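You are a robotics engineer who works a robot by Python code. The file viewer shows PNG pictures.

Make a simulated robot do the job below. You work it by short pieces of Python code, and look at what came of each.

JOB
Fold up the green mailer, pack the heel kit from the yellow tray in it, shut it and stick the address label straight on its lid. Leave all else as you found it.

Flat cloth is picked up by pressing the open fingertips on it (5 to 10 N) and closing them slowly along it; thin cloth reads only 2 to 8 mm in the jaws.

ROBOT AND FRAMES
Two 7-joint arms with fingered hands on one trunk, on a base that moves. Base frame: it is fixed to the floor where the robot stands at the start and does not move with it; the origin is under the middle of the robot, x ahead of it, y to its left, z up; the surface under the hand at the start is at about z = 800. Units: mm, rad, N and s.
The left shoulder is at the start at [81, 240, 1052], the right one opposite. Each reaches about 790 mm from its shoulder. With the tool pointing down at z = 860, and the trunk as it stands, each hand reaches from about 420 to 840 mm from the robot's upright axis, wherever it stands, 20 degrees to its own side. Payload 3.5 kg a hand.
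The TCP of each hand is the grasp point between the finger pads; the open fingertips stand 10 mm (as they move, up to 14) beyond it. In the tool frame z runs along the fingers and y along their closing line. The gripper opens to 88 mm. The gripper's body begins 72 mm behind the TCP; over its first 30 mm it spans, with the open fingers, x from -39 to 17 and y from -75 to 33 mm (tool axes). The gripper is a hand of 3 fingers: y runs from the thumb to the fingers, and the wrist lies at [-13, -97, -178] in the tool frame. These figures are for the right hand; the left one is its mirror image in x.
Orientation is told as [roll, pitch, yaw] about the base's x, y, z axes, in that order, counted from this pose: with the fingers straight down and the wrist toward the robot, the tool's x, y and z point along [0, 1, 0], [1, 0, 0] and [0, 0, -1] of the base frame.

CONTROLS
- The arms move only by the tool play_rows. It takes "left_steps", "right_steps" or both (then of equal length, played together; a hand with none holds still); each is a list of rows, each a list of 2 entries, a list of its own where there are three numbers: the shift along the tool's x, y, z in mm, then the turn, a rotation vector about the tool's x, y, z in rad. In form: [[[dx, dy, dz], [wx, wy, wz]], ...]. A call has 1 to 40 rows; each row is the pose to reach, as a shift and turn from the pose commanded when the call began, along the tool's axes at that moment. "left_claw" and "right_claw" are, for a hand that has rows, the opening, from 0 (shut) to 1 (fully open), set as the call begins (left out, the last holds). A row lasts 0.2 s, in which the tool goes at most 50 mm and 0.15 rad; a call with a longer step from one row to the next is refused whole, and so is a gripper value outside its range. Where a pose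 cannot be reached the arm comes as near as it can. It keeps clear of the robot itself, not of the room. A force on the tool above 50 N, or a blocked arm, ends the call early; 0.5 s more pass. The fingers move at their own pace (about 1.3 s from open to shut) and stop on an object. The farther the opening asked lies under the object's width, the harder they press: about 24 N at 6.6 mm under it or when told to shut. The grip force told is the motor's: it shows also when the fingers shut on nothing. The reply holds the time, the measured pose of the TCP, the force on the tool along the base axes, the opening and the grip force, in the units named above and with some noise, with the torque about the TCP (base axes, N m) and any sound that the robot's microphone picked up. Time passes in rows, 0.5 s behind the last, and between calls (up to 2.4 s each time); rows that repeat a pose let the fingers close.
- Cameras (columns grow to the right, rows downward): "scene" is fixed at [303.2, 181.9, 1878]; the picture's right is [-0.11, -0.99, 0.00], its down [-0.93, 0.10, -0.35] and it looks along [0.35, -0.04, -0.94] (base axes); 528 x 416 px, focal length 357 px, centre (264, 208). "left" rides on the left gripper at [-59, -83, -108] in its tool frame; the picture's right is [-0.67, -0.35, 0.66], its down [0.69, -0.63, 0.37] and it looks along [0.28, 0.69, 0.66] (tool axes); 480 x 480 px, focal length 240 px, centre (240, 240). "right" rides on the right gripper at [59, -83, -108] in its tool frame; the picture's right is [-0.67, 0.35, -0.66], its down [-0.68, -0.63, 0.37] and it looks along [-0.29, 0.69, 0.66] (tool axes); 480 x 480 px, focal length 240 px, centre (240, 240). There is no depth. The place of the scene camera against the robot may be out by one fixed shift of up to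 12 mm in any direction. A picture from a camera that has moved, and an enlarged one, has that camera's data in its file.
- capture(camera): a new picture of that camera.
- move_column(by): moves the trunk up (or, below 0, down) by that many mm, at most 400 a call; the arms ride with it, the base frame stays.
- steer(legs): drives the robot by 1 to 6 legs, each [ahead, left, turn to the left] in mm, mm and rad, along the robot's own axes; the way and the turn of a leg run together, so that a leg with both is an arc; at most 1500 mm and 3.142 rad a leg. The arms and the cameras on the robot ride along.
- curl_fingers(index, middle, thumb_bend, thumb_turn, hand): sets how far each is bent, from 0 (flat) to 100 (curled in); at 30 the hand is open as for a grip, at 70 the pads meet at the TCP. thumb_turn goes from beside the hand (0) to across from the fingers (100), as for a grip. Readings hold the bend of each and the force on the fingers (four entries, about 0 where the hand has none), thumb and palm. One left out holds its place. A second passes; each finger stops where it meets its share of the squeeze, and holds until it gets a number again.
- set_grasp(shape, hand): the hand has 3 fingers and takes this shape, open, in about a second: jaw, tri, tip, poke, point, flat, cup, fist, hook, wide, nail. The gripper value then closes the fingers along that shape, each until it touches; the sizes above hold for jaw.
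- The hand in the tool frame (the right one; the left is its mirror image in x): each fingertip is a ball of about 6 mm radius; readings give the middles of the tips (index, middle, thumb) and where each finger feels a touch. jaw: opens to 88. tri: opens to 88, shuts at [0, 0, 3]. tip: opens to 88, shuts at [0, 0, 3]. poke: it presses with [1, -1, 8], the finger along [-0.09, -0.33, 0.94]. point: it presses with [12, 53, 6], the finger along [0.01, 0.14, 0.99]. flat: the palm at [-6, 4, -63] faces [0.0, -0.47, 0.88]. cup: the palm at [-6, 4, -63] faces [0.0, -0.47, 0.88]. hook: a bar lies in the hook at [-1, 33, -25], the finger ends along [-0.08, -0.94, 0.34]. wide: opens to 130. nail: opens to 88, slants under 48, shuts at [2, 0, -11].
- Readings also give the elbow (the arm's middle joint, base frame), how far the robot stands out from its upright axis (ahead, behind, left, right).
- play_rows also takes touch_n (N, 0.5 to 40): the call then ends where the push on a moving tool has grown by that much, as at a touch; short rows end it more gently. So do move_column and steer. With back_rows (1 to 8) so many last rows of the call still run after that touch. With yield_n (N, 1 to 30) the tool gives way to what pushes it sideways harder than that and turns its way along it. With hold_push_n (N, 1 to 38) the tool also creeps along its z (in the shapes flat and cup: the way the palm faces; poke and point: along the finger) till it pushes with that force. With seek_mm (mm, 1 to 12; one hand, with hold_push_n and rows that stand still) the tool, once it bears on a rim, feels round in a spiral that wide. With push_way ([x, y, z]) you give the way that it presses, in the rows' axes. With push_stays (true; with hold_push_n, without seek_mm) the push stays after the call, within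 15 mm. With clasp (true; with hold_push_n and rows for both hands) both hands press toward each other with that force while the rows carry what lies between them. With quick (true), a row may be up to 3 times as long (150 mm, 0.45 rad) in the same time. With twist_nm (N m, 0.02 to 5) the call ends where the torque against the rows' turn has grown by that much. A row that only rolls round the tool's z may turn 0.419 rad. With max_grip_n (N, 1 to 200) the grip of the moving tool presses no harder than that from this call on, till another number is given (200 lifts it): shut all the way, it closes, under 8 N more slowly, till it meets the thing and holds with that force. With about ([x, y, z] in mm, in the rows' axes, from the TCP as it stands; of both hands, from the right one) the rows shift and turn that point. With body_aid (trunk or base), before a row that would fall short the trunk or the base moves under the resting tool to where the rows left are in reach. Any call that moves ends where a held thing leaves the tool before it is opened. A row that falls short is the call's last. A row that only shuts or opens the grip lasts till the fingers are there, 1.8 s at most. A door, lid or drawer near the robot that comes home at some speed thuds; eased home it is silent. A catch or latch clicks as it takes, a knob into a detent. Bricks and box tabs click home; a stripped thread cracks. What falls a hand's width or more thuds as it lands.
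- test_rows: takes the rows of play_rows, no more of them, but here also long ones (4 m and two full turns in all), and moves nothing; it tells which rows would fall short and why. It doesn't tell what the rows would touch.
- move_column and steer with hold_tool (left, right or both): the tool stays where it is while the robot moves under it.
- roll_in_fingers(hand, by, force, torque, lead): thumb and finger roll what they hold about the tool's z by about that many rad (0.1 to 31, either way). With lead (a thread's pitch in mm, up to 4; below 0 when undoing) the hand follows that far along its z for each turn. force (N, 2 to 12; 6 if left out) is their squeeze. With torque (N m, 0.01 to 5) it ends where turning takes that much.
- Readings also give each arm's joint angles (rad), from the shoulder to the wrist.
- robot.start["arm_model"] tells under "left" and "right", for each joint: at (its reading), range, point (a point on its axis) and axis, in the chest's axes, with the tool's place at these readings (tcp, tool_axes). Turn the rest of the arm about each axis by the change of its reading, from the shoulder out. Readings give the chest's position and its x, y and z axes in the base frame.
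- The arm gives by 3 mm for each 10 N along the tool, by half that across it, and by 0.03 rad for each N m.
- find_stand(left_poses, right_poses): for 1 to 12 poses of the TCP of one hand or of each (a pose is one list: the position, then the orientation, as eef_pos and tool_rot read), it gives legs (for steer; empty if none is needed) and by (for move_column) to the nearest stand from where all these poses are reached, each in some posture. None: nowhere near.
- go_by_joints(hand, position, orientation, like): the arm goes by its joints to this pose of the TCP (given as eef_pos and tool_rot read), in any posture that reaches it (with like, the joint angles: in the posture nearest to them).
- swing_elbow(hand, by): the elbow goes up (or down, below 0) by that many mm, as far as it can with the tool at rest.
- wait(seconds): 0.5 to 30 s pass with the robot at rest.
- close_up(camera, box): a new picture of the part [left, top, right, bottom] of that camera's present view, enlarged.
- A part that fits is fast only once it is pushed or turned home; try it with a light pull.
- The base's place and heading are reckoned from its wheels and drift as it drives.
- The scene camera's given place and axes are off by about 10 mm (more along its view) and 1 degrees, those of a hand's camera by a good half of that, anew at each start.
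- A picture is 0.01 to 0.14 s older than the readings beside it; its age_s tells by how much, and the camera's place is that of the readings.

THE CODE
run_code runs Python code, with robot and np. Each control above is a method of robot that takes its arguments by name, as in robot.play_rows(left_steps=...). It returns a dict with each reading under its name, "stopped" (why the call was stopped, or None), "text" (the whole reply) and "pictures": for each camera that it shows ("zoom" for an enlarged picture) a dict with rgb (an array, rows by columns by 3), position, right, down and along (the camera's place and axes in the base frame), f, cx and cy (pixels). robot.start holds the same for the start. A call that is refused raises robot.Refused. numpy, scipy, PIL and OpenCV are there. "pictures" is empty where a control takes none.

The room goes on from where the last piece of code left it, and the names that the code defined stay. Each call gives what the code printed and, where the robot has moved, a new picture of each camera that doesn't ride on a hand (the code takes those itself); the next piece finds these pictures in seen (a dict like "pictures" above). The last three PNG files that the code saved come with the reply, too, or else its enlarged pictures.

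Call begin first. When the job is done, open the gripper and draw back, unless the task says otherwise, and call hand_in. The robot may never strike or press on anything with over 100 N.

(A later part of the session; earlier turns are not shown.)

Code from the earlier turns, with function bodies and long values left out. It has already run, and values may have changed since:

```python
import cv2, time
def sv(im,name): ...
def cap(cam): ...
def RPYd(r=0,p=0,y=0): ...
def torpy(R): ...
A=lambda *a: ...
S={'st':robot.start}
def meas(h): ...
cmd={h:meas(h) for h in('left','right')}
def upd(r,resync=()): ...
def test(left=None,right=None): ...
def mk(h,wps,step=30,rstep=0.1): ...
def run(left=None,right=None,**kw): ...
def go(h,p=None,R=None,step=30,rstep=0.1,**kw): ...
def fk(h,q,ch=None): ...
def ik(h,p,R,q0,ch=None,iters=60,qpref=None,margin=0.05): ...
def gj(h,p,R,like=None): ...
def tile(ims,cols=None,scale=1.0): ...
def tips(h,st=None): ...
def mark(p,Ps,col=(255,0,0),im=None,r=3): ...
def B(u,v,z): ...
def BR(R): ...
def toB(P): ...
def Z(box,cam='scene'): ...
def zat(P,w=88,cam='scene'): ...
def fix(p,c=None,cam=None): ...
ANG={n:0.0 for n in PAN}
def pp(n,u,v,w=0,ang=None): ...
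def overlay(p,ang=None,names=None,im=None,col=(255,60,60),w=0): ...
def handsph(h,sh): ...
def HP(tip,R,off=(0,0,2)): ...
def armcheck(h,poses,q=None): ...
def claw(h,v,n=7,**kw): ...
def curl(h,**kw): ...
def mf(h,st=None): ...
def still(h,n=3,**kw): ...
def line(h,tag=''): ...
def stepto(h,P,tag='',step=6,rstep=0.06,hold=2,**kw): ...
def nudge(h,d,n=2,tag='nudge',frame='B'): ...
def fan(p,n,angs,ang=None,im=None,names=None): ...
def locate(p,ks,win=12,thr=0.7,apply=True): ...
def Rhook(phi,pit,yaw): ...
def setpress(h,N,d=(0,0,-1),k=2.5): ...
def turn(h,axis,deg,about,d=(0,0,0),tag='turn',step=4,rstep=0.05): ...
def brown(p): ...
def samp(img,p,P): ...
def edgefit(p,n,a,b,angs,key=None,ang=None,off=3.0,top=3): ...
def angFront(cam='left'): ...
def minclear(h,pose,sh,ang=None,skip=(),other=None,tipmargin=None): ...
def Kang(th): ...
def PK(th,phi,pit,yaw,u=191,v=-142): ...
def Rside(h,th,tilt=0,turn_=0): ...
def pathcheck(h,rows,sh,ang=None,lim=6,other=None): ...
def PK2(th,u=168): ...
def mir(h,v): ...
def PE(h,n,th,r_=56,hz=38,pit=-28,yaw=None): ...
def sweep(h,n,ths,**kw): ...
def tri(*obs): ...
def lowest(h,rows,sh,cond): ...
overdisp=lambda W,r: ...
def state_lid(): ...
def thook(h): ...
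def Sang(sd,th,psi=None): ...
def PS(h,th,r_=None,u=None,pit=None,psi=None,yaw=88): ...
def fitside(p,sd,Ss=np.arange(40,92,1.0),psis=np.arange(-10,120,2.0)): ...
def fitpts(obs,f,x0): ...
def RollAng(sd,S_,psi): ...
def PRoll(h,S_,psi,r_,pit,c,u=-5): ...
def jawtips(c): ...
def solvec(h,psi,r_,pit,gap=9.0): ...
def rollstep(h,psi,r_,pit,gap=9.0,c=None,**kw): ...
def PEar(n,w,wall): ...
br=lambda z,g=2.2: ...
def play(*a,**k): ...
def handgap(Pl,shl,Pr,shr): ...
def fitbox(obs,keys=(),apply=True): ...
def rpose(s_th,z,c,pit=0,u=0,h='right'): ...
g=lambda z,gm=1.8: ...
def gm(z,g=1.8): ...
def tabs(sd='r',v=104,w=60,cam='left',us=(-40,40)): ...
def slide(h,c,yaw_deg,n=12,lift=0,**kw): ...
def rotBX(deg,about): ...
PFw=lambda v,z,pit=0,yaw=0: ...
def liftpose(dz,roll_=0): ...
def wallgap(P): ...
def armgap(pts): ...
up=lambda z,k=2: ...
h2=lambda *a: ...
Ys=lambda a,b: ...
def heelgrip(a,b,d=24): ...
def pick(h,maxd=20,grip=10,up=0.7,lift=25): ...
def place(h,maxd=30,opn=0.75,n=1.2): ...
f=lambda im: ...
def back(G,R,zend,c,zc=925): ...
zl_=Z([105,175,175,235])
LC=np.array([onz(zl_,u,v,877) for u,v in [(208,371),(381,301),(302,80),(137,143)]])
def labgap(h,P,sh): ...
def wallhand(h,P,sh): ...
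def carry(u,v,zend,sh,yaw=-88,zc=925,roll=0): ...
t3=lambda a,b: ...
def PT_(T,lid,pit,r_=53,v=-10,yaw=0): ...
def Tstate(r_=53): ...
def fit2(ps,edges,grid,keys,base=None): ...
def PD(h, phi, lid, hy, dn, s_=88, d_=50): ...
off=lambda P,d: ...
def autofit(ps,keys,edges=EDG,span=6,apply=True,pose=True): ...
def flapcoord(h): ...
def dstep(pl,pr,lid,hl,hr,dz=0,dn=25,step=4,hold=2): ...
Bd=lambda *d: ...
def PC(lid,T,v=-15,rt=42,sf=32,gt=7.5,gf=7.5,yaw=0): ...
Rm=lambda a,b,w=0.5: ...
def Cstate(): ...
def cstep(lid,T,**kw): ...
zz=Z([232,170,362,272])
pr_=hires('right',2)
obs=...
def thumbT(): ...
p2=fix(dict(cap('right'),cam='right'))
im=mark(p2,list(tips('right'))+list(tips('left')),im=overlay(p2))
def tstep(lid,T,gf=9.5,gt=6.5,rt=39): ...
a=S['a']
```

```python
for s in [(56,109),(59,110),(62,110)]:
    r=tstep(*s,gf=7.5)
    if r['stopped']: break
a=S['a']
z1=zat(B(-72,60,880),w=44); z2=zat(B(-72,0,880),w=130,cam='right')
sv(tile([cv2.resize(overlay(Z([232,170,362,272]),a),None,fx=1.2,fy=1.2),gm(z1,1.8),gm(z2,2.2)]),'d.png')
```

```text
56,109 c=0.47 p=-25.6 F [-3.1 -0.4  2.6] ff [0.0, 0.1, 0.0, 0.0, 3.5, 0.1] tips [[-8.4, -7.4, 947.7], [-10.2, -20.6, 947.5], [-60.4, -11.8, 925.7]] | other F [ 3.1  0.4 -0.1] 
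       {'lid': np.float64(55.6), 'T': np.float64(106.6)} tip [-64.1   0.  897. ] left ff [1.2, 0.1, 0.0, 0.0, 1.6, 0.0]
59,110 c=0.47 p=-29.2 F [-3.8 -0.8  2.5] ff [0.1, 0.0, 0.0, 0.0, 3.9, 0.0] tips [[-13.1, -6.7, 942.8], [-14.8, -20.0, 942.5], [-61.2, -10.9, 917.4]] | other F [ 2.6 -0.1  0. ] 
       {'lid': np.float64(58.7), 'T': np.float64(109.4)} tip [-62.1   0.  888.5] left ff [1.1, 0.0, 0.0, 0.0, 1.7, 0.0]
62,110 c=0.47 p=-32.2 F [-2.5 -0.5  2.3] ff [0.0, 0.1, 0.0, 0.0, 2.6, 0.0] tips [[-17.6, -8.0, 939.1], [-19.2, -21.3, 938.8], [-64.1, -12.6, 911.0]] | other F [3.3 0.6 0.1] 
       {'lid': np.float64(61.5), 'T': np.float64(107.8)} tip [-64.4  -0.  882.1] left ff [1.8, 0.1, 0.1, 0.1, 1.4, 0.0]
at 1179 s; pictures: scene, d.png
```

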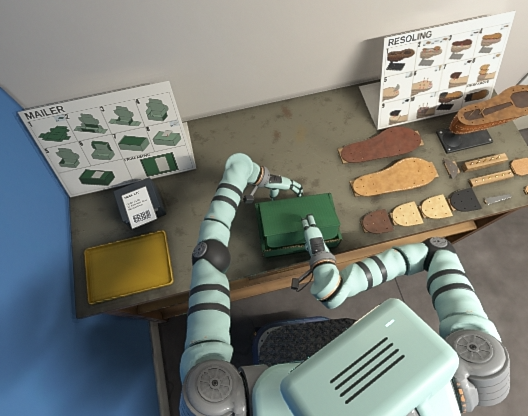

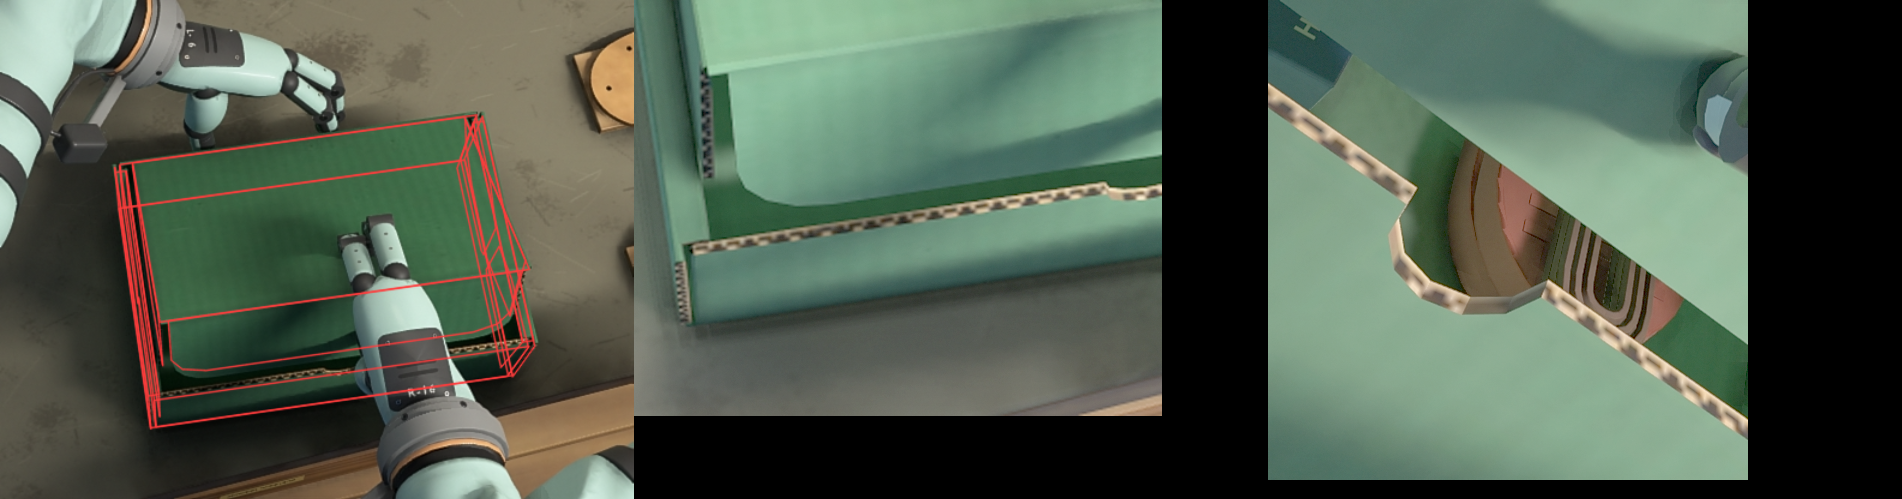

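```python
for s in [(65.5,108),(68.5,106),(71,103)]:
    r=tstep(*s,gf=6.5)
    if r['stopped'] or np.linalg.norm(mf('right'))>10: break
a=S['a']
z1=zat(B(-72,60,880),w=44); z2=zat(B(-72,0,880),w=130,cam='right')
sv(tile([cv2.resize(overlay(Z([232,170,362,272]),a),None,fx=1.2,fy=1.2),gm(z1,1.8),gm(z2,2.2)]),'d.png')
```

```text
65.5,108 c=0.47 p=-34.0 F [-2.1 -0.4  2. ] ff [0.0, 0.1, 0.0, 0.0, 2.4, 0.0] tips [[-21.0, -7.1, 931.2], [-22.7, -20.4, 930.8], [-66.9, -11.1, 901.1]] | other F [ 2.5  0.4 -0.1] 
       {'lid': np.float64(65.6), 'T': np.float64(106.9)} tip [-65.5   0.  872.2] left ff [0.7, 0.0, 0.0, 0.0, 1.8, 0.0]
68.5,106 c=0.48 p=-35.8 F [-1.1 -0.4  1.8] ff [0.6, 0.6, 0.0, 0.0, 1.7, 0.0] tips [[-23.4, -8.1, 925.4], [-24.2, -21.2, 925.7], [-67.9, -13.0, 895.2]] | other F [2.2 0.1 0.4] 
       {'lid': np.float64(68.0), 'T': np.float64(106.9)} tip [-65.3  -0.  866.4] left ff [1.3, 0.0, 0.0, 0.0, 0.6, 0.0]
71,103 c=0.49 p=-36.5 F [-0.4 -0.5  2.5] ff [1.4, 1.0, 0.0, 0.0, 0.2, 0.0] tips [[-26.1, -7.4, 921.8], [-25.9, -21.2, 921.9], [-71.2, -12.1, 889.2]] | other F [ 0.9  0.1 -0. ] 
       {'lid': np.float64(70.6), 'T': np.float64(103.1)} tip [-69.2   0.  860.3] left ff [0.6, 0.0, 0.0, 0.0, 0.6, 0.0]
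at 1183 s; pictures: scene, d.png
```

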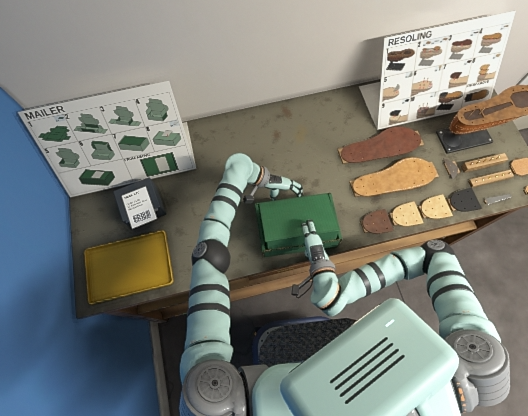

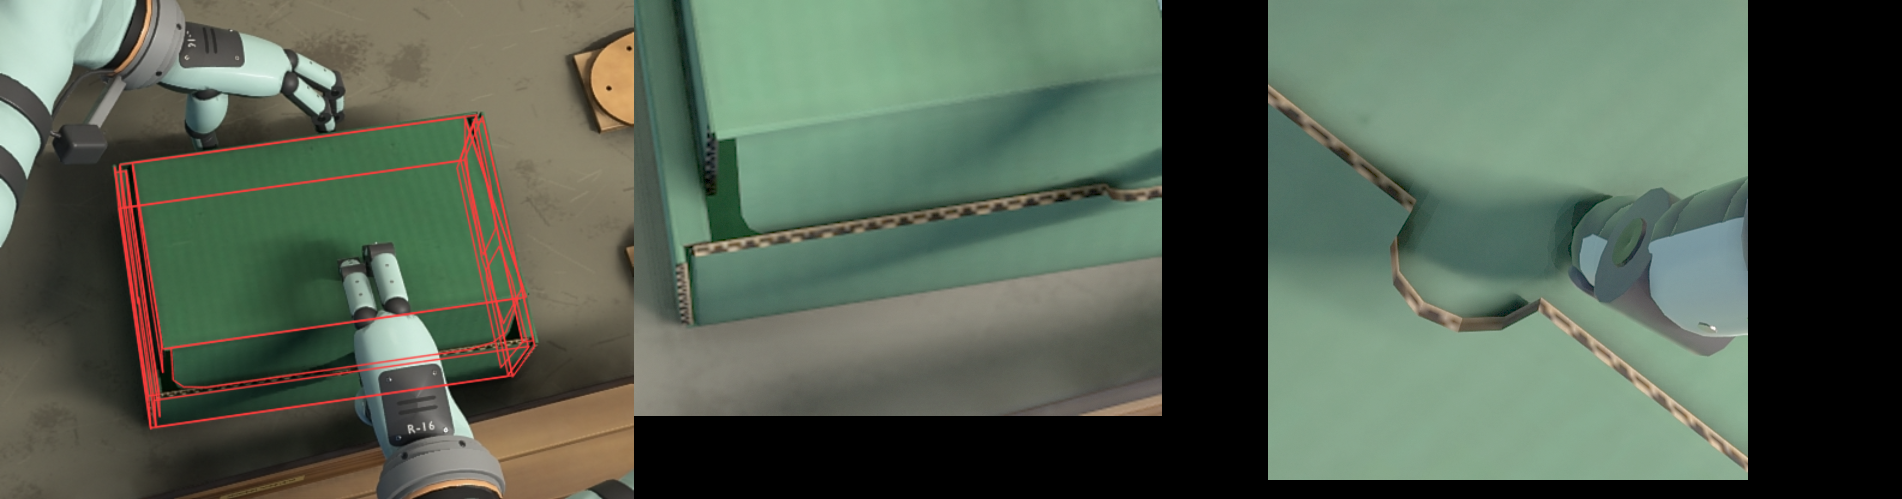

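```python
curl('right',thumb_bend=22); line('right')
ft=np.mean(S['st']['right_fingertips'][:2],axis=0); print(ft)
def lstep(lid,pit=-28,sf=32,g=7.0):
    P=HP(pp('lid',291.7-sf,-14,-g,{'lid':lid}),BR(RPYd(0,pit,0)),ft); return stepto('right',P,f'lid {lid}',step=3,rstep=0.04)
for lid in (74,79,84,88,91):
    r=lstep(lid,pit=np.interp(lid,[71,84],[-36,-26]))
    if r['stopped'] or mf('right')[2]>12: break
z1=zat(B(-72,60,880),w=44); z2=zat(B(-72,0,880),w=160,cam='right')
sv(tile([cv2.resize(overlay(Z([232,170,362,272]),{'lid':lid,'T':90}),None,fx=1.2,fy=1.2),gm(z1,1.8),gm(z2,2.2)]),'d.png')
```

```text
right curl [[4.7, 28.2, 4.7], [-9.0, 28.1, 3.2], [-3.5, -53.9, 0.5]] [50.0, 50.0, 24.0, 100.0]
 F [-0.4 -0.5  2.8] ff [1.6, 0.8, 0.0, 0.1, 0.0, 0.1] tips [[-25.0, -7.5, 920.9], [-26.0, -21.2, 922.0], [-93.2, -15.7, 875.0]] | other F [0.9 0.2 0.2] 
[-2.15 28.15  3.95]
lid 74 F [0.9 0.1 2.3] ff [1.6, 1.0, 0.0, 0.0, 0.0, 0.0] tips [[-27.7, -7.8, 917.6], [-28.7, -21.5, 918.8], [-99.9, -17.6, 875.2]] | other F [0.4 0.2 0. ] 
lid 79 F [0.5 0.1 2.4] ff [1.1, 1.2, 0.0, 0.0, 0.0, 0.0] tips [[-31.5, -8.1, 906.6], [-32.3, -21.8, 907.9], [-106.4, -17.8, 869.3]] | other F [ 0.4 -0.2  0.3] 
   ** new: {'stopped in row 5 (left hand)': 'the held thing left the tool; the commanded pose is now the measured one'}
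lid 84 F [ 0.5 -0.2  2. ] ff [0.5, 0.4, 0.0, 0.0, 0.1, 0.0] tips [[-35.7, -7.9, 898.7], [-35.3, -21.4, 899.9], [-111.8, -17.6, 866.4]] | other F [ 0.  -0.4 -0.2] ['stopped in row 5 (left hand): the held thing left the tool; the commanded pose is now the measured one']
at 1187 s; pictures: scene, d.png
```

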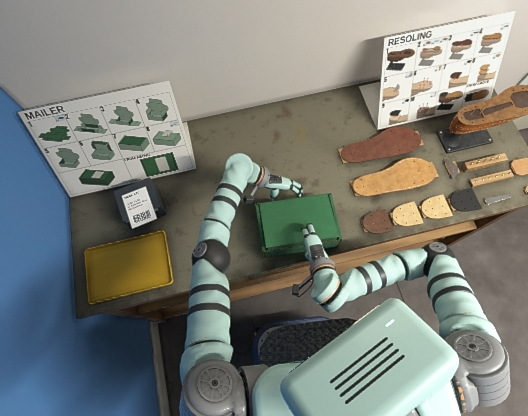

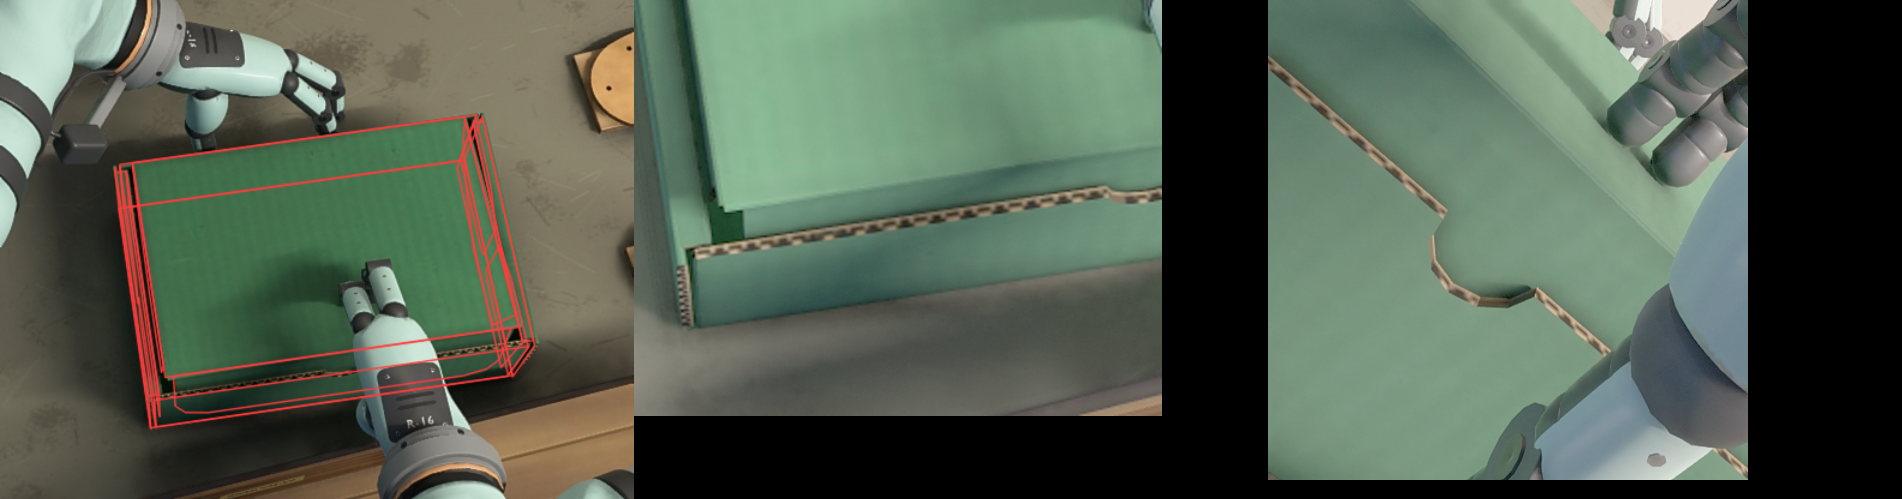

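```python
for lid in (87,90,92,93.5,95):
    r=lstep(lid,pit=-26)
    if mf('right')[2]>7: break
z1=zat(B(-72,60,880),w=44); z2=zat(B(-72,0,880),w=160,cam='right')
sv(tile([cv2.resize(gm(Z([232,170,362,272]),1.4),None,fx=1.2,fy=1.2),gm(z1,1.8),gm(z2,2.2)]),'d.png')
```

```text
lid 87 F [-0.5 -0.3  2. ] ff [0.1, 2.2, 0.1, 0.0, 0.0, 0.0] tips [[-36.8, -6.9, 892.3], [-36.1, -21.1, 892.8], [-112.8, -16.4, 859.8]] | other F [-0.3 -0.3  0.2] 
lid 90 F [-0.3 -0.4  1.8] ff [0.1, 2.1, 0.0, 0.0, 0.0, 0.0] tips [[-36.5, -7.3, 886.9], [-36.6, -20.6, 887.0], [-112.6, -16.7, 854.6]] | other F [ 0.3 -0.3  0.2] 
lid 92 F [-0.1  0.2  2.1] ff [0.0, 2.2, 0.1, 0.0, 0.1, 0.1] tips [[-35.9, -7.3, 882.0], [-34.8, -20.6, 882.1], [-111.9, -16.7, 849.5]] | other F [ 0.6 -0.   0.2] 
lid 93.5 F [-0.1 -0.4  2.1] ff [0.1, 2.2, 0.0, 0.1, 0.0, 0.1] tips [[-36.9, -7.1, 879.3], [-35.7, -20.4, 879.3], [-112.9, -16.6, 846.8]] | other F [0.5 0.  0.4] 
lid 95 F [-1.5  0.3  6.6] ff [0.3, 5.9, 0.0, 0.1, 0.0, 0.0] tips [[-36.1, -7.1, 877.1], [-36.1, -21.4, 878.3], [-111.9, -16.7, 844.3]] | other F [ 0.8  0.  -0.7]
at 1192 s; pictures: scene, d.png
```

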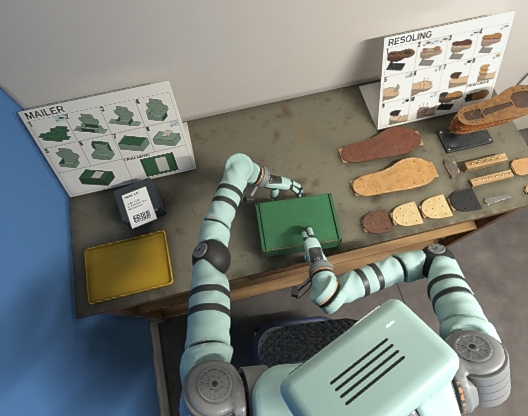

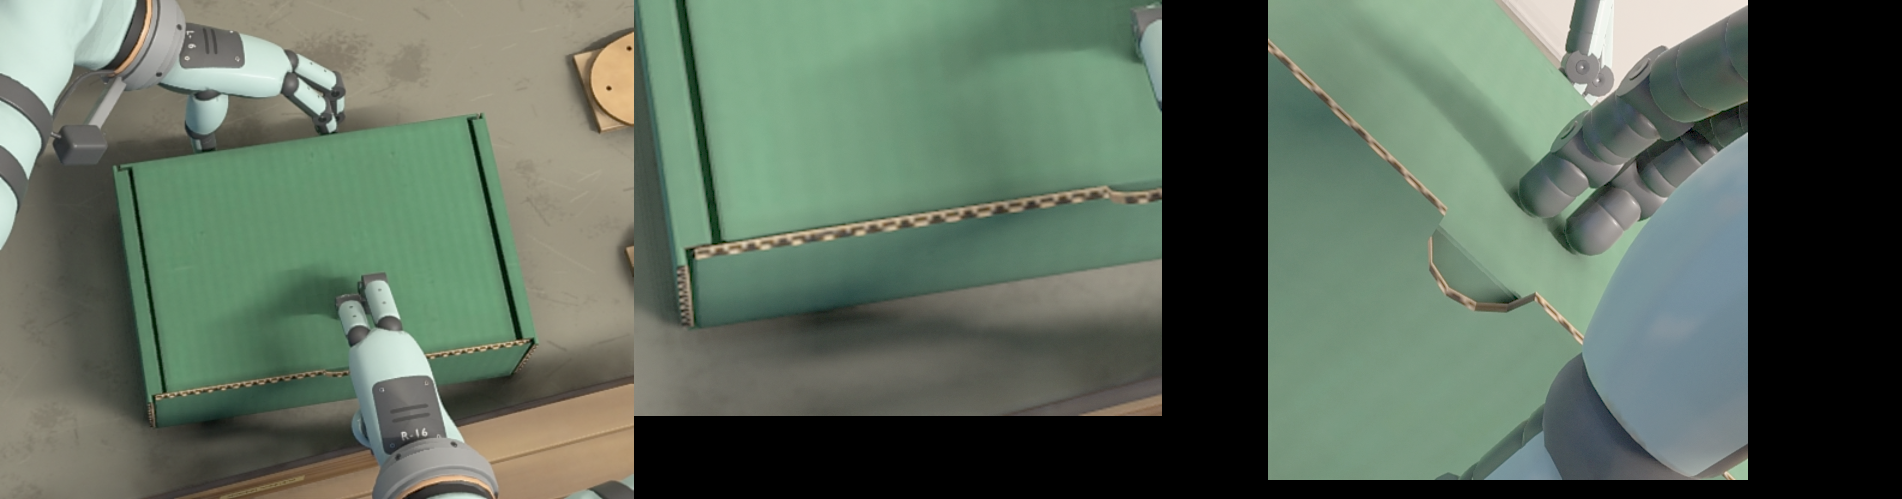

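```python
for dz in (2,3,4): nudge('right',(0,0,dz),n=2)
r=nudge('right',(-5,0,45),n=1)
rows=mk('left',[(cmd['left'][0]+Bd(10,0,10),None),(B(105,40,900),None),(B(100,120,940),None)],step=15)
r=run(left=rows,quiet=True); line('left')
r=upd(robot.wait(seconds=4))
z1=zat(B(-72,60,880),w=44); z2=zat(B(-72,0,880),w=160,cam='right')
sv(tile([cv2.resize(gm(Z([232,170,362,272]),1.4),None,fx=1.2,fy=1.2),gm(z1,1.8),gm(z2,2.2)]),'d.png')
```

```text
nudge F [-0.1 -0.6  3. ] ff [0.3, 2.4, 0.1, 0.0, 0.1, 0.0] tips [[-36.5, -7.1, 877.2], [-36.6, -21.4, 878.4], [-112.6, -16.6, 845.0]] | other F [-0.  -0.3  0.1] 
nudge F [-0.4 -0.2  0. ] ff [0.0, 0.0, 0.0, 0.1, 0.0, 0.0] tips [[-35.7, -6.0, 880.2], [-36.0, -19.9, 880.3], [-111.9, -15.6, 848.1]] | other F [-0.4 -0.  -0.4] 
nudge F [ 0.4  0.1 -0.2] ff [0.0, 0.1, 0.0, 0.1, 0.0, 0.1] tips [[-35.5, -6.7, 883.0], [-35.7, -20.6, 883.1], [-111.6, -16.3, 850.9]] | other F [0.  0.4 0.2] 
nudge F [-0.8  1.1 -0.8] ff [0.1, 0.1, 0.0, 0.1, 0.0, 0.0] tips [[-41.5, -6.5, 928.6], [-41.7, -20.4, 928.7], [-117.6, -16.2, 896.6]] | other F [-0.4 -0.7 -0.5] 
 F [-0.6  0.2  0.9] ff [0.1, 0.0, 0.0, 0.0, 0.1, 0.0] tips [[97.8, 82.9, 945.9], [111.2, 81.6, 942.5], [97.6, 154.3, 930.7]] | other F [0.1 0.7 0.4]
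at 1203 s; pictures: scene, d.png
```

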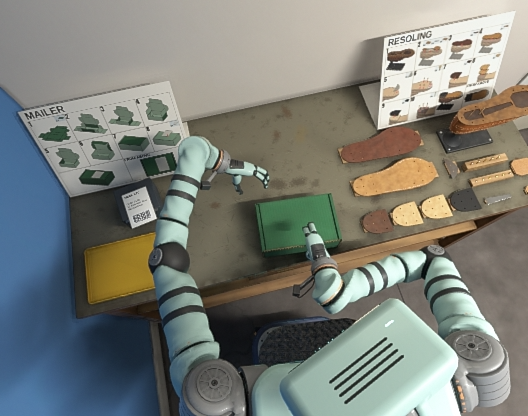

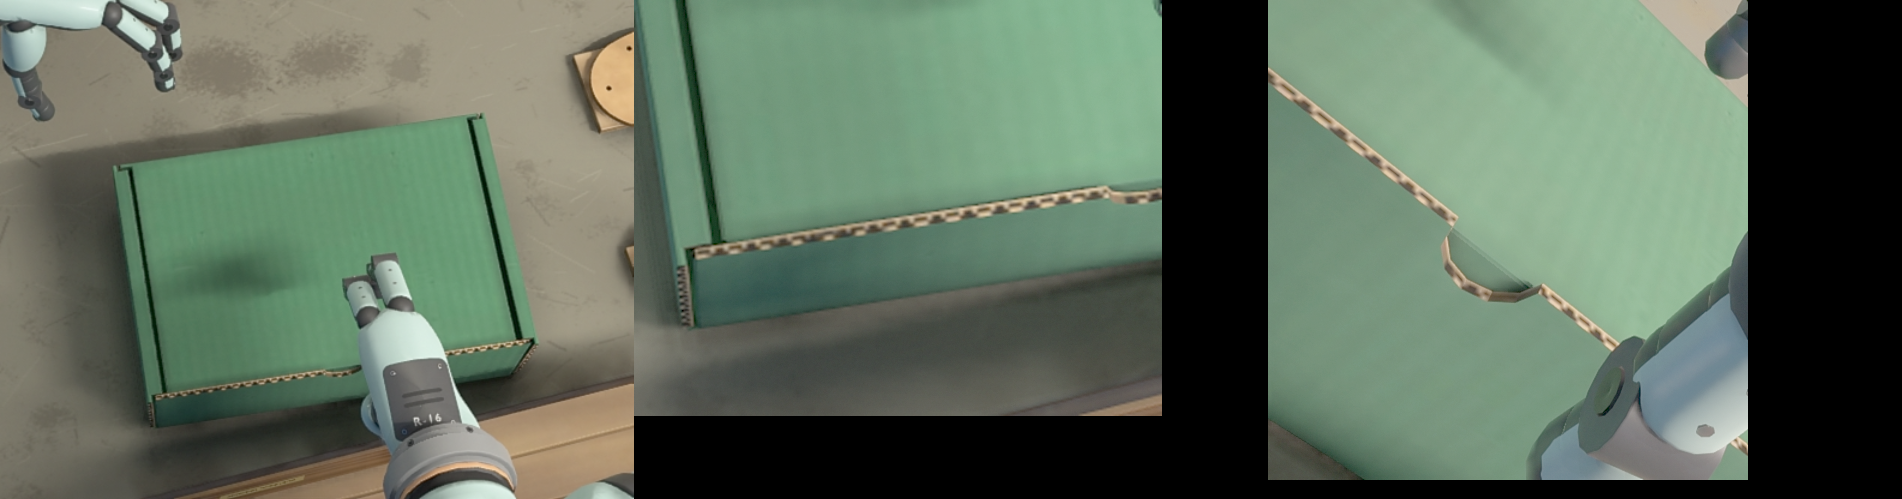

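```python
ANG.update(lid=93.3,T=88,dl=89,dr=89)
r=go('right',B(-30,-150,990),BR(RPYd(0,-20,55)),step=25,right_claw=0.3,quiet=True); line('right')
eu=(LC[3]+LC[2]-LC[0]-LC[1])/2; print(np.linalg.norm(eu),np.linalg.norm(LC[0]-LC[1])); eu/=np.linalg.norm(eu); ylab=np.degrees(np.arctan2(eu[1],eu[0])); Ln=(LC[0]+LC[1])/2; print(ylab,Ln)
Rg=RPYd(0,-70,ylab); Pg=(Ln+eu*10,Rg)
for pit in (-50,-65,-80,-90):
    for q in (A(0.0,0.5,0.4,1.8,0.3,-1.0,0.8),):
        R_=RPYd(0,pit,ylab); qq,e,er,pts=ik('left',Pg[0],R_,q,qpref=q); print(pit,np.round(qq,2),round(e,1),np.round(pts[3]),np.round(pts[6]),round(lowest('left',[(Pg[0],R_)],0.3,lambda W,r:W[:,0]>440),1))
rows=mk('left',[(A(650,300,970),RPYd(0,-20,-45)),(A(600,430,950),RPYd(0,-35,5))],step=25); print(test(left=rows)['text'][:100],min(labgap('left',P,0.4) for P in rows))
r=run(left=rows+[rows[-1]],left_claw=0.4,quiet=True); print(r['left_elbow'],r['left_joint angles'])
Lc=LC.mean(0)
z1=zat(Lc-A(20,0,15),w=220,cam='left'); z2=zat(Lc-A(20,0,15),w=90,cam='right'); S['lz1']=z1; S['lz2']=z2
sv(tile([up(z1),up(z2)]),'a.png')
```

```text
F [-0.4  0.1 -0.6] ff [0.1, 0.0, 0.0, 0.1, 0.1, 0.1] tips [[-23.8, -134.2, 996.5], [-11.0, -142.1, 994.8], [-40.2, -167.3, 982.7]] | other F [ 0.4 -0.3 -0.1] 
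114.3759615632239 77.33700755400726
17.38686732678836 [663.06 504.58 877.  ]
-50 [ 0.02  0.36  0.27  1.78 -0.05 -0.33  0.58] 0.0 [199. 403. 888.] [532. 477. 914.] 859.6
-65 [ 0.06  0.19  0.38  1.63 -0.13  0.17  0.25] 0.1 [208. 357. 874.] [527. 475. 876.] 819.3
-80 [ 0.12  0.17  0.4   1.39 -0.16  0.69 -0.02] 0.0 [228. 352. 874.] [532. 477. 837.] 767.4
-90 [ 0.19  0.2   0.4   1.17 -0.21  1.05 -0.17] 0.0 [252. 358. 878.] [541. 480. 813.] 735.0
every row is in reach
left fingertips at the last pose, as now bent (base frame): [[631.0, 429.0, 96 (np.float64(98.3), np.str_('md_tip'))
[152.5, 509.0, 963.3] [-0.176, 0.798, 0.176, 2.314, 0.492, -0.934, 0.883]
at 1210 s; pictures: scene, a.png
```

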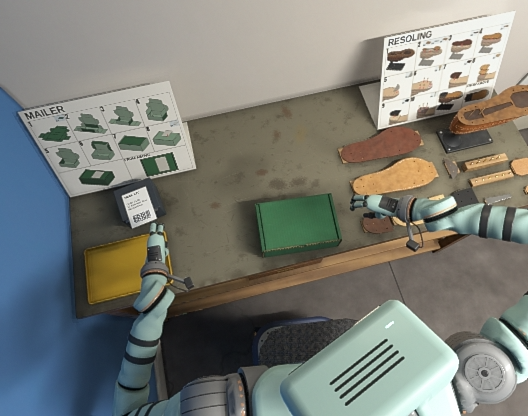

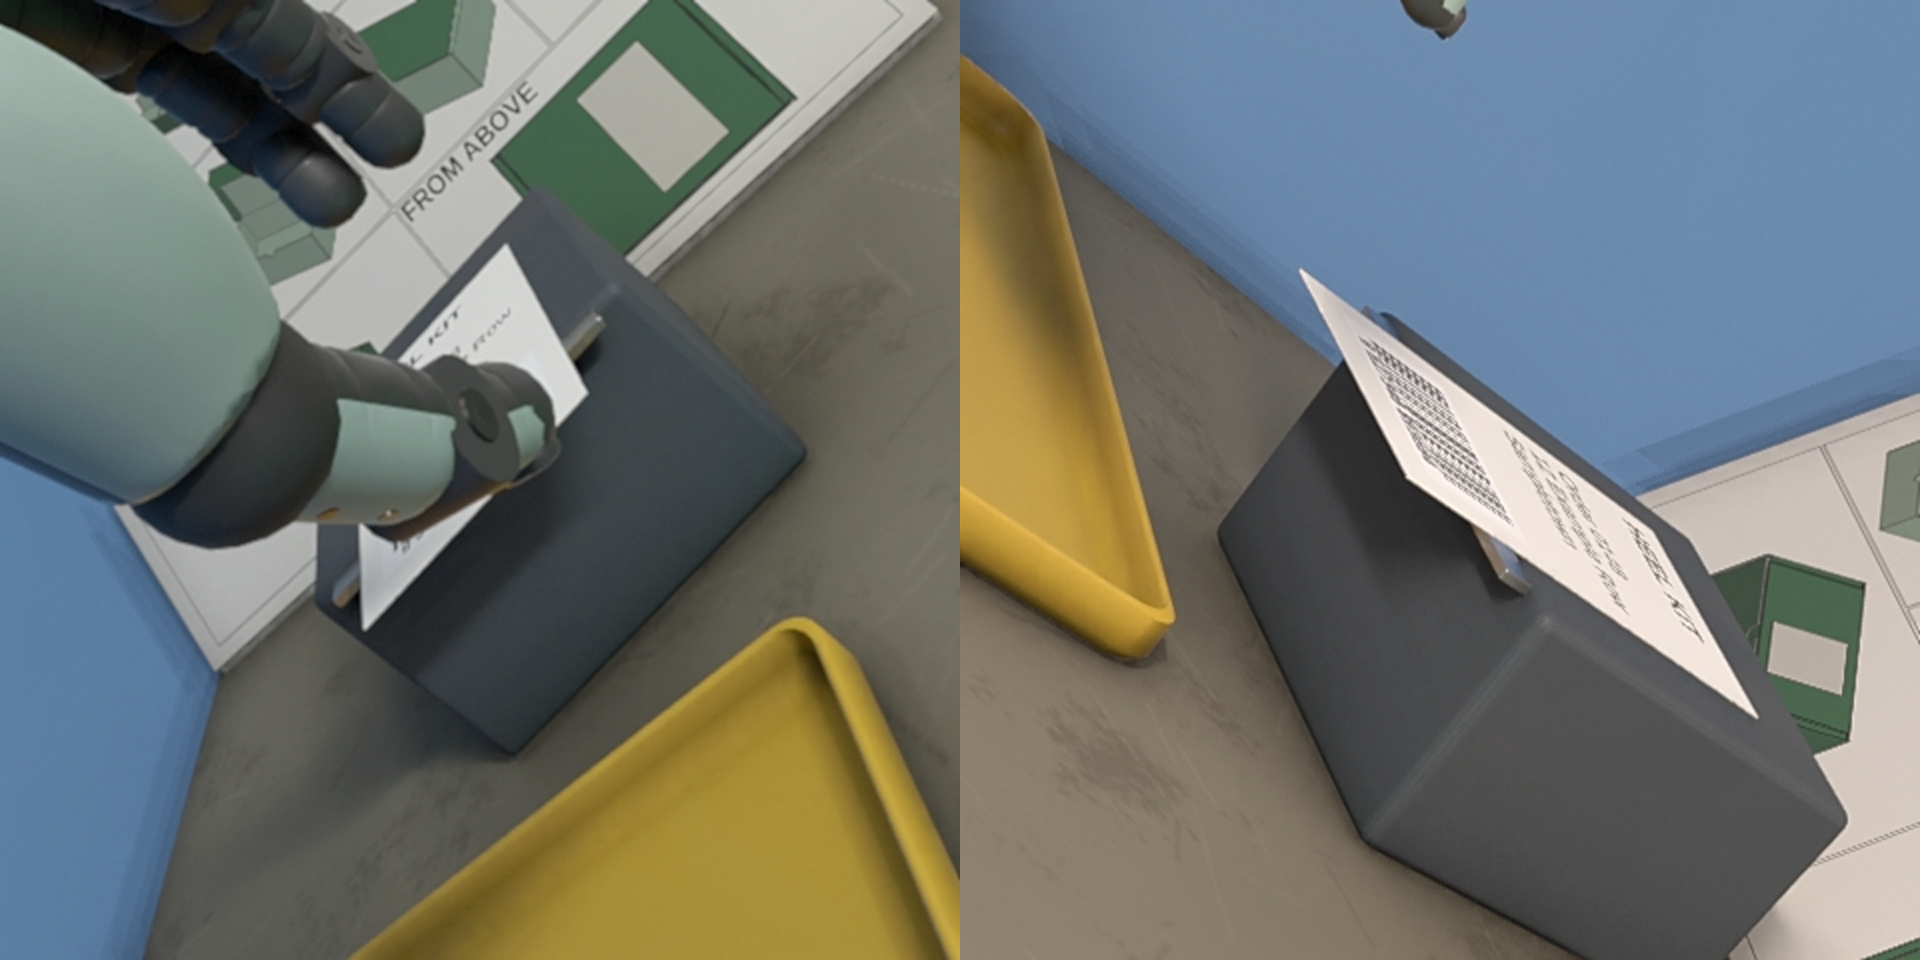

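```python
NL,e1=tri((z1,h2(364,631)),(z2,h2(340,269)),(zl_,(208,371))); NR,e2=tri((z1,h2(588,393)),(z2,h2(447,478)),(zl_,(381,301))); FR,e3=tri((z1,h2(506,243)),(z2,h2(798,717)),(zl_,(302,80)))
print(NL,e1,NR,e2,FR,e3)
bar,e4=tri((z1,h2(598,313)),(z2,h2(1522-960,588)),(zl_,(388,238))); print('bar',bar,e4,(bar-NR)@eu)
Hm=cv2.getPerspectiveTransform(np.float32([(1030,937),(1288,880),(1335,1016),(1087,1072)]),np.float32([(117.5,75.5),(-117.5,75.5),(-117.5,-75.5),(117.5,-75.5)]))
lb=cv2.perspectiveTransform(np.float32([[(1146,929),(1229,911),(1266,1014),(1186,1032)]]),Hm)[0]; print(np.round(lb,1),lb.mean(0))
Ln=(NL+NR)/2
def PLb(pit,inn=13,back=0): R_=RPYd(0,pit,ylab); return HP(Ln+eu*(inn-back),R_,(1,-0.5,2.5))
Ps_,rr,lab=handsph('left',0.25)
for pit in (-55,-60,-64):
    P=PLb(pit); W=Ps_@P[1].T+P[0]; i=(W[:,2]-rr).argmin(); print(pit,lab[i],np.round(W[i]),rr[i])
rows=mk('left',[PLb(-60,back=45),PLb(-60)],step=15,rstep=0.06); print(test(left=rows)['text'][:200]); armcheck('left',rows[::3]+[rows[-1]])
```

```text
[652.52 542.12 874.98] [1.1, 0.9, 0.4] [675.57 468.83 874.98] [1.4, 1.1, 0.5] [783.88 503.15 875.65] [1.0, 1.0, 0.2]
bar [706.28 465.98 873.2 ] [1.5, 1.2, 1.2] 28.462402189801345
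[[ 18.1  58. ]
 [-57.9  57.6]
 [-57.4 -56.8]
 [ 18.2 -56.8]] [-19.74   0.49]
-55 cam [554. 405. 869.] 22.0
-60 cam [555. 405. 856.] 22.0
-64 wrist [478. 460. 867.] 45.0
every row is in reach
left fingertips at the last pose, as now bent (base frame): [[690.0, 507.0, 894.0], [686.0, 520.0, 894.0], [666.0, 504.0, 853.0]]
  q [-0.18  0.74  0.16  2.27  0.39 -0.85  0.85] e 0.0 0.00 el [147. 499. 950.] wr [ 469.  436. 1010.]
  q [-0.18  0.55  0.17  2.14  0.09 -0.57  0.78] e 0.2 0.00 el [137. 453. 917.] wr [472. 446. 965.]
  q [-0.14  0.33  0.24  1.97 -0.22 -0.26  0.71] e 0.0 0.00 el [145. 397. 887.] wr [480. 456. 919.]
  q [-0.04  0.2   0.34  1.78 -0.39 -0.01  0.63] e 0.2 0.00 el [176. 360. 872.] wr [501. 467. 888.]
  q [ 0.05  0.23  0.35  1.68 -0.39 -0.01  0.63] e 0.0 0.00 el [206. 368. 873.] wr [530. 476. 888.]
at 1210 s; pictures: scene
```

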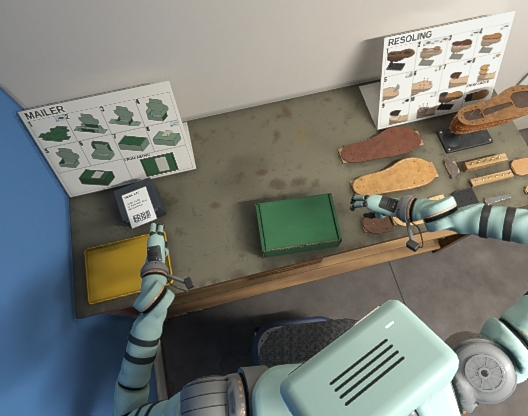

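```python
Ppre=PLb(-62,back=45); Phi=(Ppre[0]+A(0,0,60),Ppre[1])
qa=np.array(S['st']['left_joint angles'])
for q in (A(0.0,1.1,-0.2,2.0,-1.2,-0.5,2.4),A(0.0,1.1,-0.2,2.0,1.9,0.5,-0.8),A(0.2,1.3,-0.5,2.0,1.9,0.6,-0.5),A(0.0,0.8,0.1,2.0,-1.0,-0.4,1.6)):
    qq,e,er,pts=ik('left',*Phi,q,qpref=q); print(np.round(qq,2),round(e,1),np.round(pts[3]),armgap(pts))
    armcheck('left',[Ppre,PLb(-62),(PLb(-62)[0]+A(-30,-10,60),RPYd(0,-75,15)),(B(-50,150,940),BR(RPYd(0,-78,0))),(B(-45,-20,897),BR(RPYd(0,-78,0)))],q=qq)
```

```text
[-0.14  0.93 -0.15  1.98 -0.88 -0.84  2.13] 0.0 [164. 530. 982.] (139.0, 251.0)
  q [-0.11  0.82 -0.22  1.8  -1.16 -0.82  2.33] e 0.2 0.00 el [166. 508. 956.] wr [487. 462. 883.]
  q [ 0.03  0.82 -0.25  1.66 -1.16 -0.76  2.35] e 0.0 0.00 el [206. 507. 954.] wr [530. 476. 883.]
  q [-0.08  0.83 -0.18  1.78 -1.4  -0.88  2.57] e 0.2 0.00 el [178. 512. 959.] wr [501. 472. 910.]
  q [-0.06  0.46 -0.72  2.09 -1.58 -1.03  2.13] e 0.1 0.00 el [164. 409. 889.] wr [417. 208. 905.]
  q [ 0.12  0.01 -0.92  1.59 -1.72 -1.24  2.17] e 0.1 0.00 el [214. 271. 865.] wr [428.  38. 862.]
[-0.14  0.95 -0.18  1.98  1.81  0.88 -1.44] 0.0 [167. 535. 988.] (135.0, 251.0)
  q [-0.11  0.83 -0.24  1.8   1.56  0.83 -1.24] e 0.2 0.00 el [168. 511. 959.] wr [487. 462. 883.]
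  q [ 0.03  0.83 -0.26  1.66  1.59  0.78 -1.19] e 0.0 0.00 el [207. 510. 956.] wr [530. 476. 883.]
  q [-0.07  0.85 -0.2   1.78  1.28  0.91 -1.04] e 0.1 0.00 el [179. 515. 963.] wr [501. 472. 910.]
  q [-0.12  0.39 -0.65  2.09  0.96  0.92 -1.49] e 0.0 0.00 el [146. 390. 884.] wr [417. 208. 905.]
  q [ 0.05 -0.04 -0.85  1.59  0.65  1.14 -1.57] e 0.1 0.00 el [195. 256. 866.] wr [428.  38. 862.]
[-0.05  1.18 -0.4   1.99  1.78  1.14 -1.37] 0.0 [ 196.  566. 1039.] (108.0, 251.0)
  q [-0.02  1.04 -0.48  1.81  1.59  1.11 -1.24] e 0.1 0.00 el [ 197.  546. 1002.] wr [487. 462. 883.]
  q [ 0.12  1.02 -0.51  1.66  1.64  1.03 -1.18] e 0.0 0.00 el [231. 540. 997.] wr [530. 476. 883.]
  q [ 0.01  1.06 -0.44  1.79  1.37  1.18 -1.11] e 0.1 0.00 el [ 205.  548. 1006.] wr [501. 472. 910.]
  q [ 0.01  0.54 -0.8   2.1   1.04  1.17 -1.65] e 0.0 0.00 el [187. 430. 897.] wr [417. 208. 905.]
  q [ 0.17  0.05 -0.97  1.59  0.78  1.3  -1.71] e 0.0 0.00 el [227. 280. 865.] wr [428.  38. 862.]
[-0.15  0.58  0.1   1.98 -0.93 -0.47  1.7 ] 0.0 [148. 459. 918.] (207.0, 251.0)
  q [-0.13  0.38  0.16  1.8  -1.62 -0.28  2.15] e 0.0 0.00 el [151. 407. 890.] wr [487. 462. 883.]
  q [ 0.01  0.42  0.15  1.66 -1.63 -0.27  2.18] e 0.1 0.00 el [194. 418. 891.] wr [530. 476. 883.]
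  q [-0.09  0.54  0.07  1.78 -1.83 -0.54  2.6 ] e 0.0 0.00 el [165. 450. 910.] wr [501. 472. 910.]
  q [-0.24  0.18 -0.49  2.08 -2.05 -0.66  2.26] e 0.1 0.00 el [109. 333. 878.] wr [417. 208. 905.]
  q [-0.06 -0.16 -0.73  1.58 -2.16 -0.99  2.29] e 0.0 0.00 el [164. 226. 873.] wr [428.  38. 862.]
at 1210 s; pictures: none, as the robot has not moved
```

```python
q=A(-0.1,0.98,-0.2,1.98,-0.85,-0.9,2.13); qq,e,er,pts=ik('left',*Phi,q,qpref=q)
for t in np.linspace(0,1,5):
    P,RR,pts,_=fk('left',qa+(qq-qa)*t); print(np.round(P),labgap('left',(P,RR),0.4),round(lowest('left',[(P,RR)],0.4,lambda W,r:W[:,0]>0),0))
r=gj('left',*Phi,like=qq); print(r['left_joint angles'])
claw('left',0.3,n=4,max_grip_n=8)
Ppre=PLb(-62,back=35)
r=stepto('left',Ppre,'pre',step=12); print(r['left_elbow'],r['left_joint angles'],np.round(tips('left'),1).tolist(),r['left_fingertips'])
z1=zat(Ln,w=200,cam='left'); z2=zat(Ln-A(15,0,10),w=70,cam='right')
sv(tile([mark(z1,[NL,NR,FR]),mark(z2,[NL,NR,FR]),gm(Z([105,185,195,256]),1.2)]),'a.png')
```

```text
[595. 431. 952.] (np.float64(102.6), np.str_('md_tip')) 934.0
[609. 464. 940.] (np.float64(80.6), np.str_('md_tip')) 921.0
[620. 488. 936.] (np.float64(68.0), np.str_('th_tip')) 915.0
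[627. 499. 936.] (np.float64(57.6), np.str_('th_tip')) 909.0
[632. 494. 937.] (np.float64(52.9), np.str_('th_tip')) 889.0
  l p [631.3 493.5 936.7] rpy [ -0.3 -61.8  17.8] F [-1.2  0.5 -0.1] op 35.7 g 0.0 ff [0.0, 0.1, 0.0, 0.1, 0.0, 0.1] el [162. 526. 979.] 
[-0.159, 0.892, -0.119, 1.995, -0.89, -0.812, 2.093]
left claw 0.3 [[-5.2, 19.0, 2.2], [8.9, 18.8, 3.1], [0.1, -19.1, 1.7]] [59.0, 58.0, 57.0, 100.0] 27.9 0.0
pre F [ 0.2 -0.3  0.1] ff [0.0, 0.1, 0.0, 0.1, 0.1, 0.0] tips [[53.2, 443.1, 893.1], [50.1, 456.9, 892.5], [34.0, 443.2, 859.8]] | other F [-0.   0.1  0.1] 
[169.9, 503.7, 952.7] [-0.098, 0.801, -0.202, 1.784, -1.166, -0.782, 2.313] [[654.6, 496.7, 893.1], [651.0, 510.3, 892.5], [635.4, 496.1, 859.8]] [[-5.2, 19.0, 2.2], [8.9, 18.8, 3.1], [0.1, -19.1, 1.7]]
at 1216 s; pictures: scene, a.png
```

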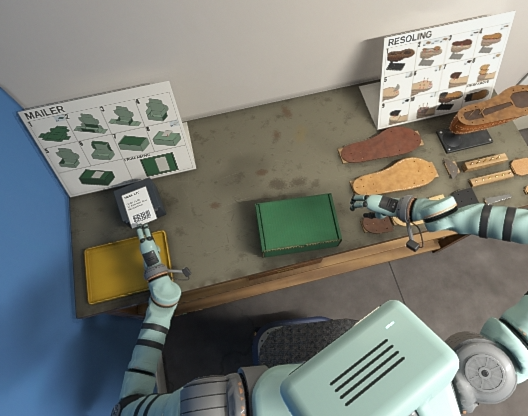

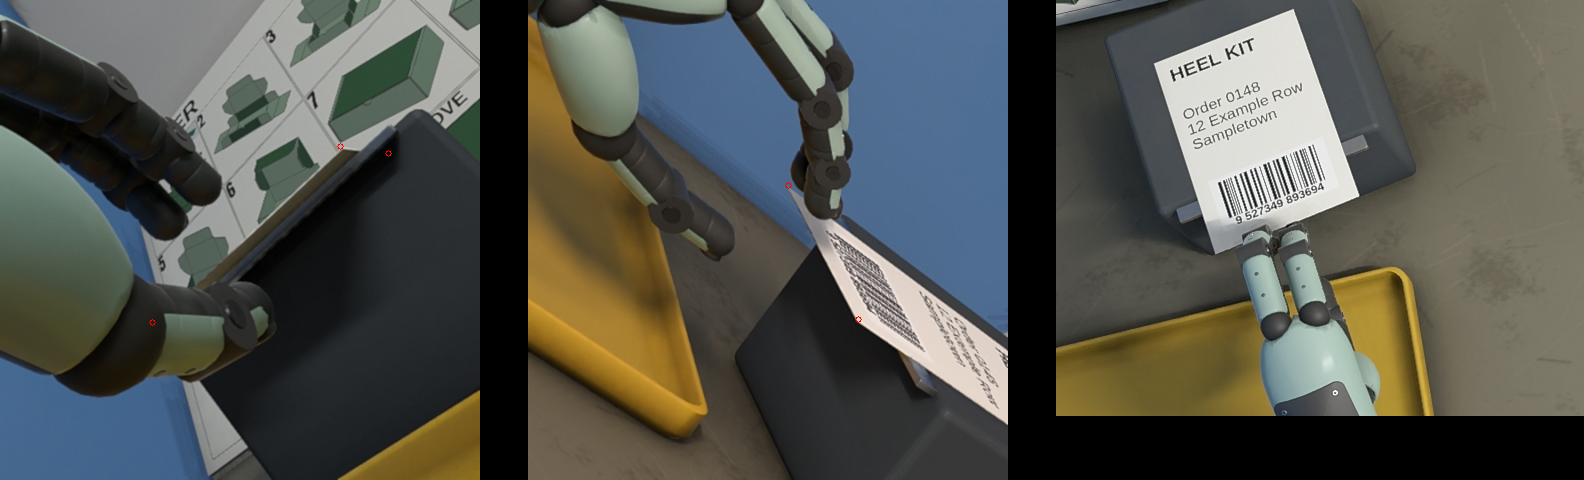

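```python
P=PLb(-62,inn=14.5); P=(P[0]+A(0,0,-0.8),P[1])
r=stepto('left',P,'in',step=5); t=tips('left'); print(np.round(t,1).tolist(),((t[0]+t[1])/2+t[2])/2)
r=claw('left',0.0,n=8,max_grip_n=7); line('left'); print(np.round(tips('left'),1).tolist(),r.get('left_touch'),r.get('heard'))
z1=zat(Ln+eu*20,w=200,cam='left'); z2=zat(Ln+eu*20-A(0,0,10),w=70,cam='right')
sv(tile([mark(z1,[NL,NR,FR]),mark(z2,[NL,NR,FR]),gm(Z([105,185,195,256]),1.2)]),'a.png')
```

```text
in F [ 0.3 -0.6 -0.7] ff [0.0, 0.0, 0.1, 0.0, 0.0, 0.0] tips [[84.7, 451.1, 890.4], [81.7, 464.9, 889.9], [65.5, 451.7, 857.0]] | other F [-0.3  0.2 -0.1] 
[[685.7, 505.7, 890.4], [682.3, 519.4, 889.9], [666.6, 505.6, 857.0]] [675.3  509.09 873.6 ]
left claw 0.0 [[-5.0, 6.5, 2.8], [8.9, 8.1, 3.1], [-0.5, -4.9, 1.8]] [70.0, 69.0, 71.0, 100.0] 1.6 7.4
 F [0.3 0.1 0.6] ff [3.8, 2.3, 0.0, 0.1, 5.3, 0.0] tips [[79.6, 450.0, 879.3], [77.0, 463.7, 880.7], [72.4, 452.8, 869.7]] | other F [ 0.  -0.   0.1] 
[[680.7, 504.4, 879.3], [677.7, 518.0, 880.7], [673.5, 506.9, 869.7]] [[-5.7, 3.2, 4.8], [11.4, 4.4, 6.6], [-0.1, -2.9, -6.1]] None
at 1221 s; pictures: scene, a.png
```

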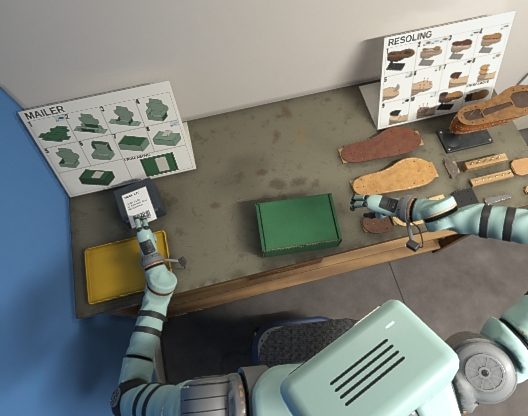

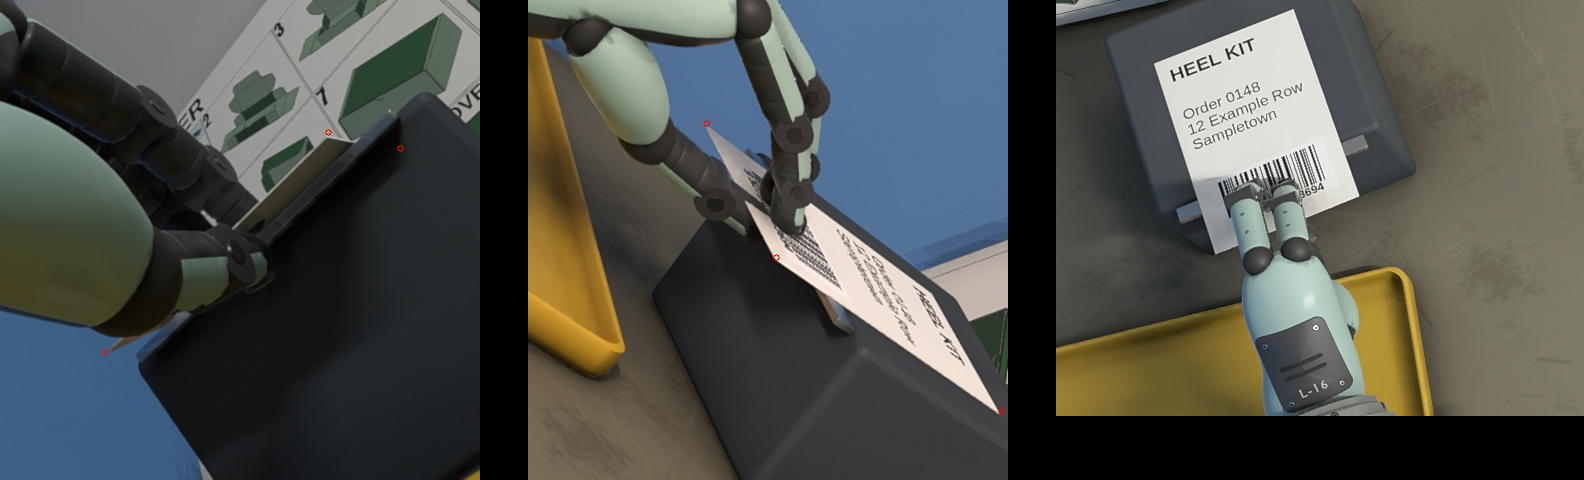

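```python
for d in (-eu*3+A(0,0,1.5),-eu*4+A(0,0,2),-eu*5+A(0,0,3)):
    r=stepto('left',(cmd['left'][0]+d,cmd['left'][1]),'pull',step=1.5,hold=3); print('    ',r['left_opening'],r.get('left_touch'))
    if r['stopped'] or np.linalg.norm(mf('left'))>5: break
z1=zat(Ln+eu*20,w=200,cam='left'); z2=zat(Ln+eu*20-A(0,0,10),w=70,cam='right')
sv(tile([mark(z1,[NL,NR,FR]),mark(z2,[NL,NR,FR]),gm(Z([105,185,195,256]),1.2)]),'a.png')
```

```text
pull F [ 0.4 -0.1  0.3] ff [3.7, 2.2, 0.1, 0.1, 5.3, 0.1] tips [[78.6, 447.7, 879.5], [75.0, 460.8, 881.0], [71.7, 450.6, 870.8]] | other F [-0.1  0.3 -0.4] 
     0.8 [[-4.6, 2.5, 4.8], [11.0, 3.5, 6.9], [0.4, -3.3, -5.9]]
pull F [-0.   0.2  0.9] ff [3.7, 2.2, 0.0, 0.1, 5.2, 0.0] tips [[73.6, 447.5, 881.3], [70.0, 460.6, 882.8], [66.7, 450.4, 872.6]] | other F [ 0.  -0.  -0.1] 
     0.6 [[-5.1, 2.9, 5.5], [11.0, 2.9, 7.4], [-0.2, -3.0, -5.7]]
pull F [0.2 0.1 0.6] ff [3.9, 1.8, 0.2, 0.0, 5.1, 0.0] tips [[69.6, 445.6, 884.5], [66.0, 458.7, 886.0], [63.4, 449.6, 876.9]] | other F [-0.3  0.   0.1] 
     1.3 [[-4.2, 3.1, 4.6], [10.0, 2.5, 5.6], [1.3, -2.4, -3.8]]
at 1225 s; pictures: scene, a.png
```

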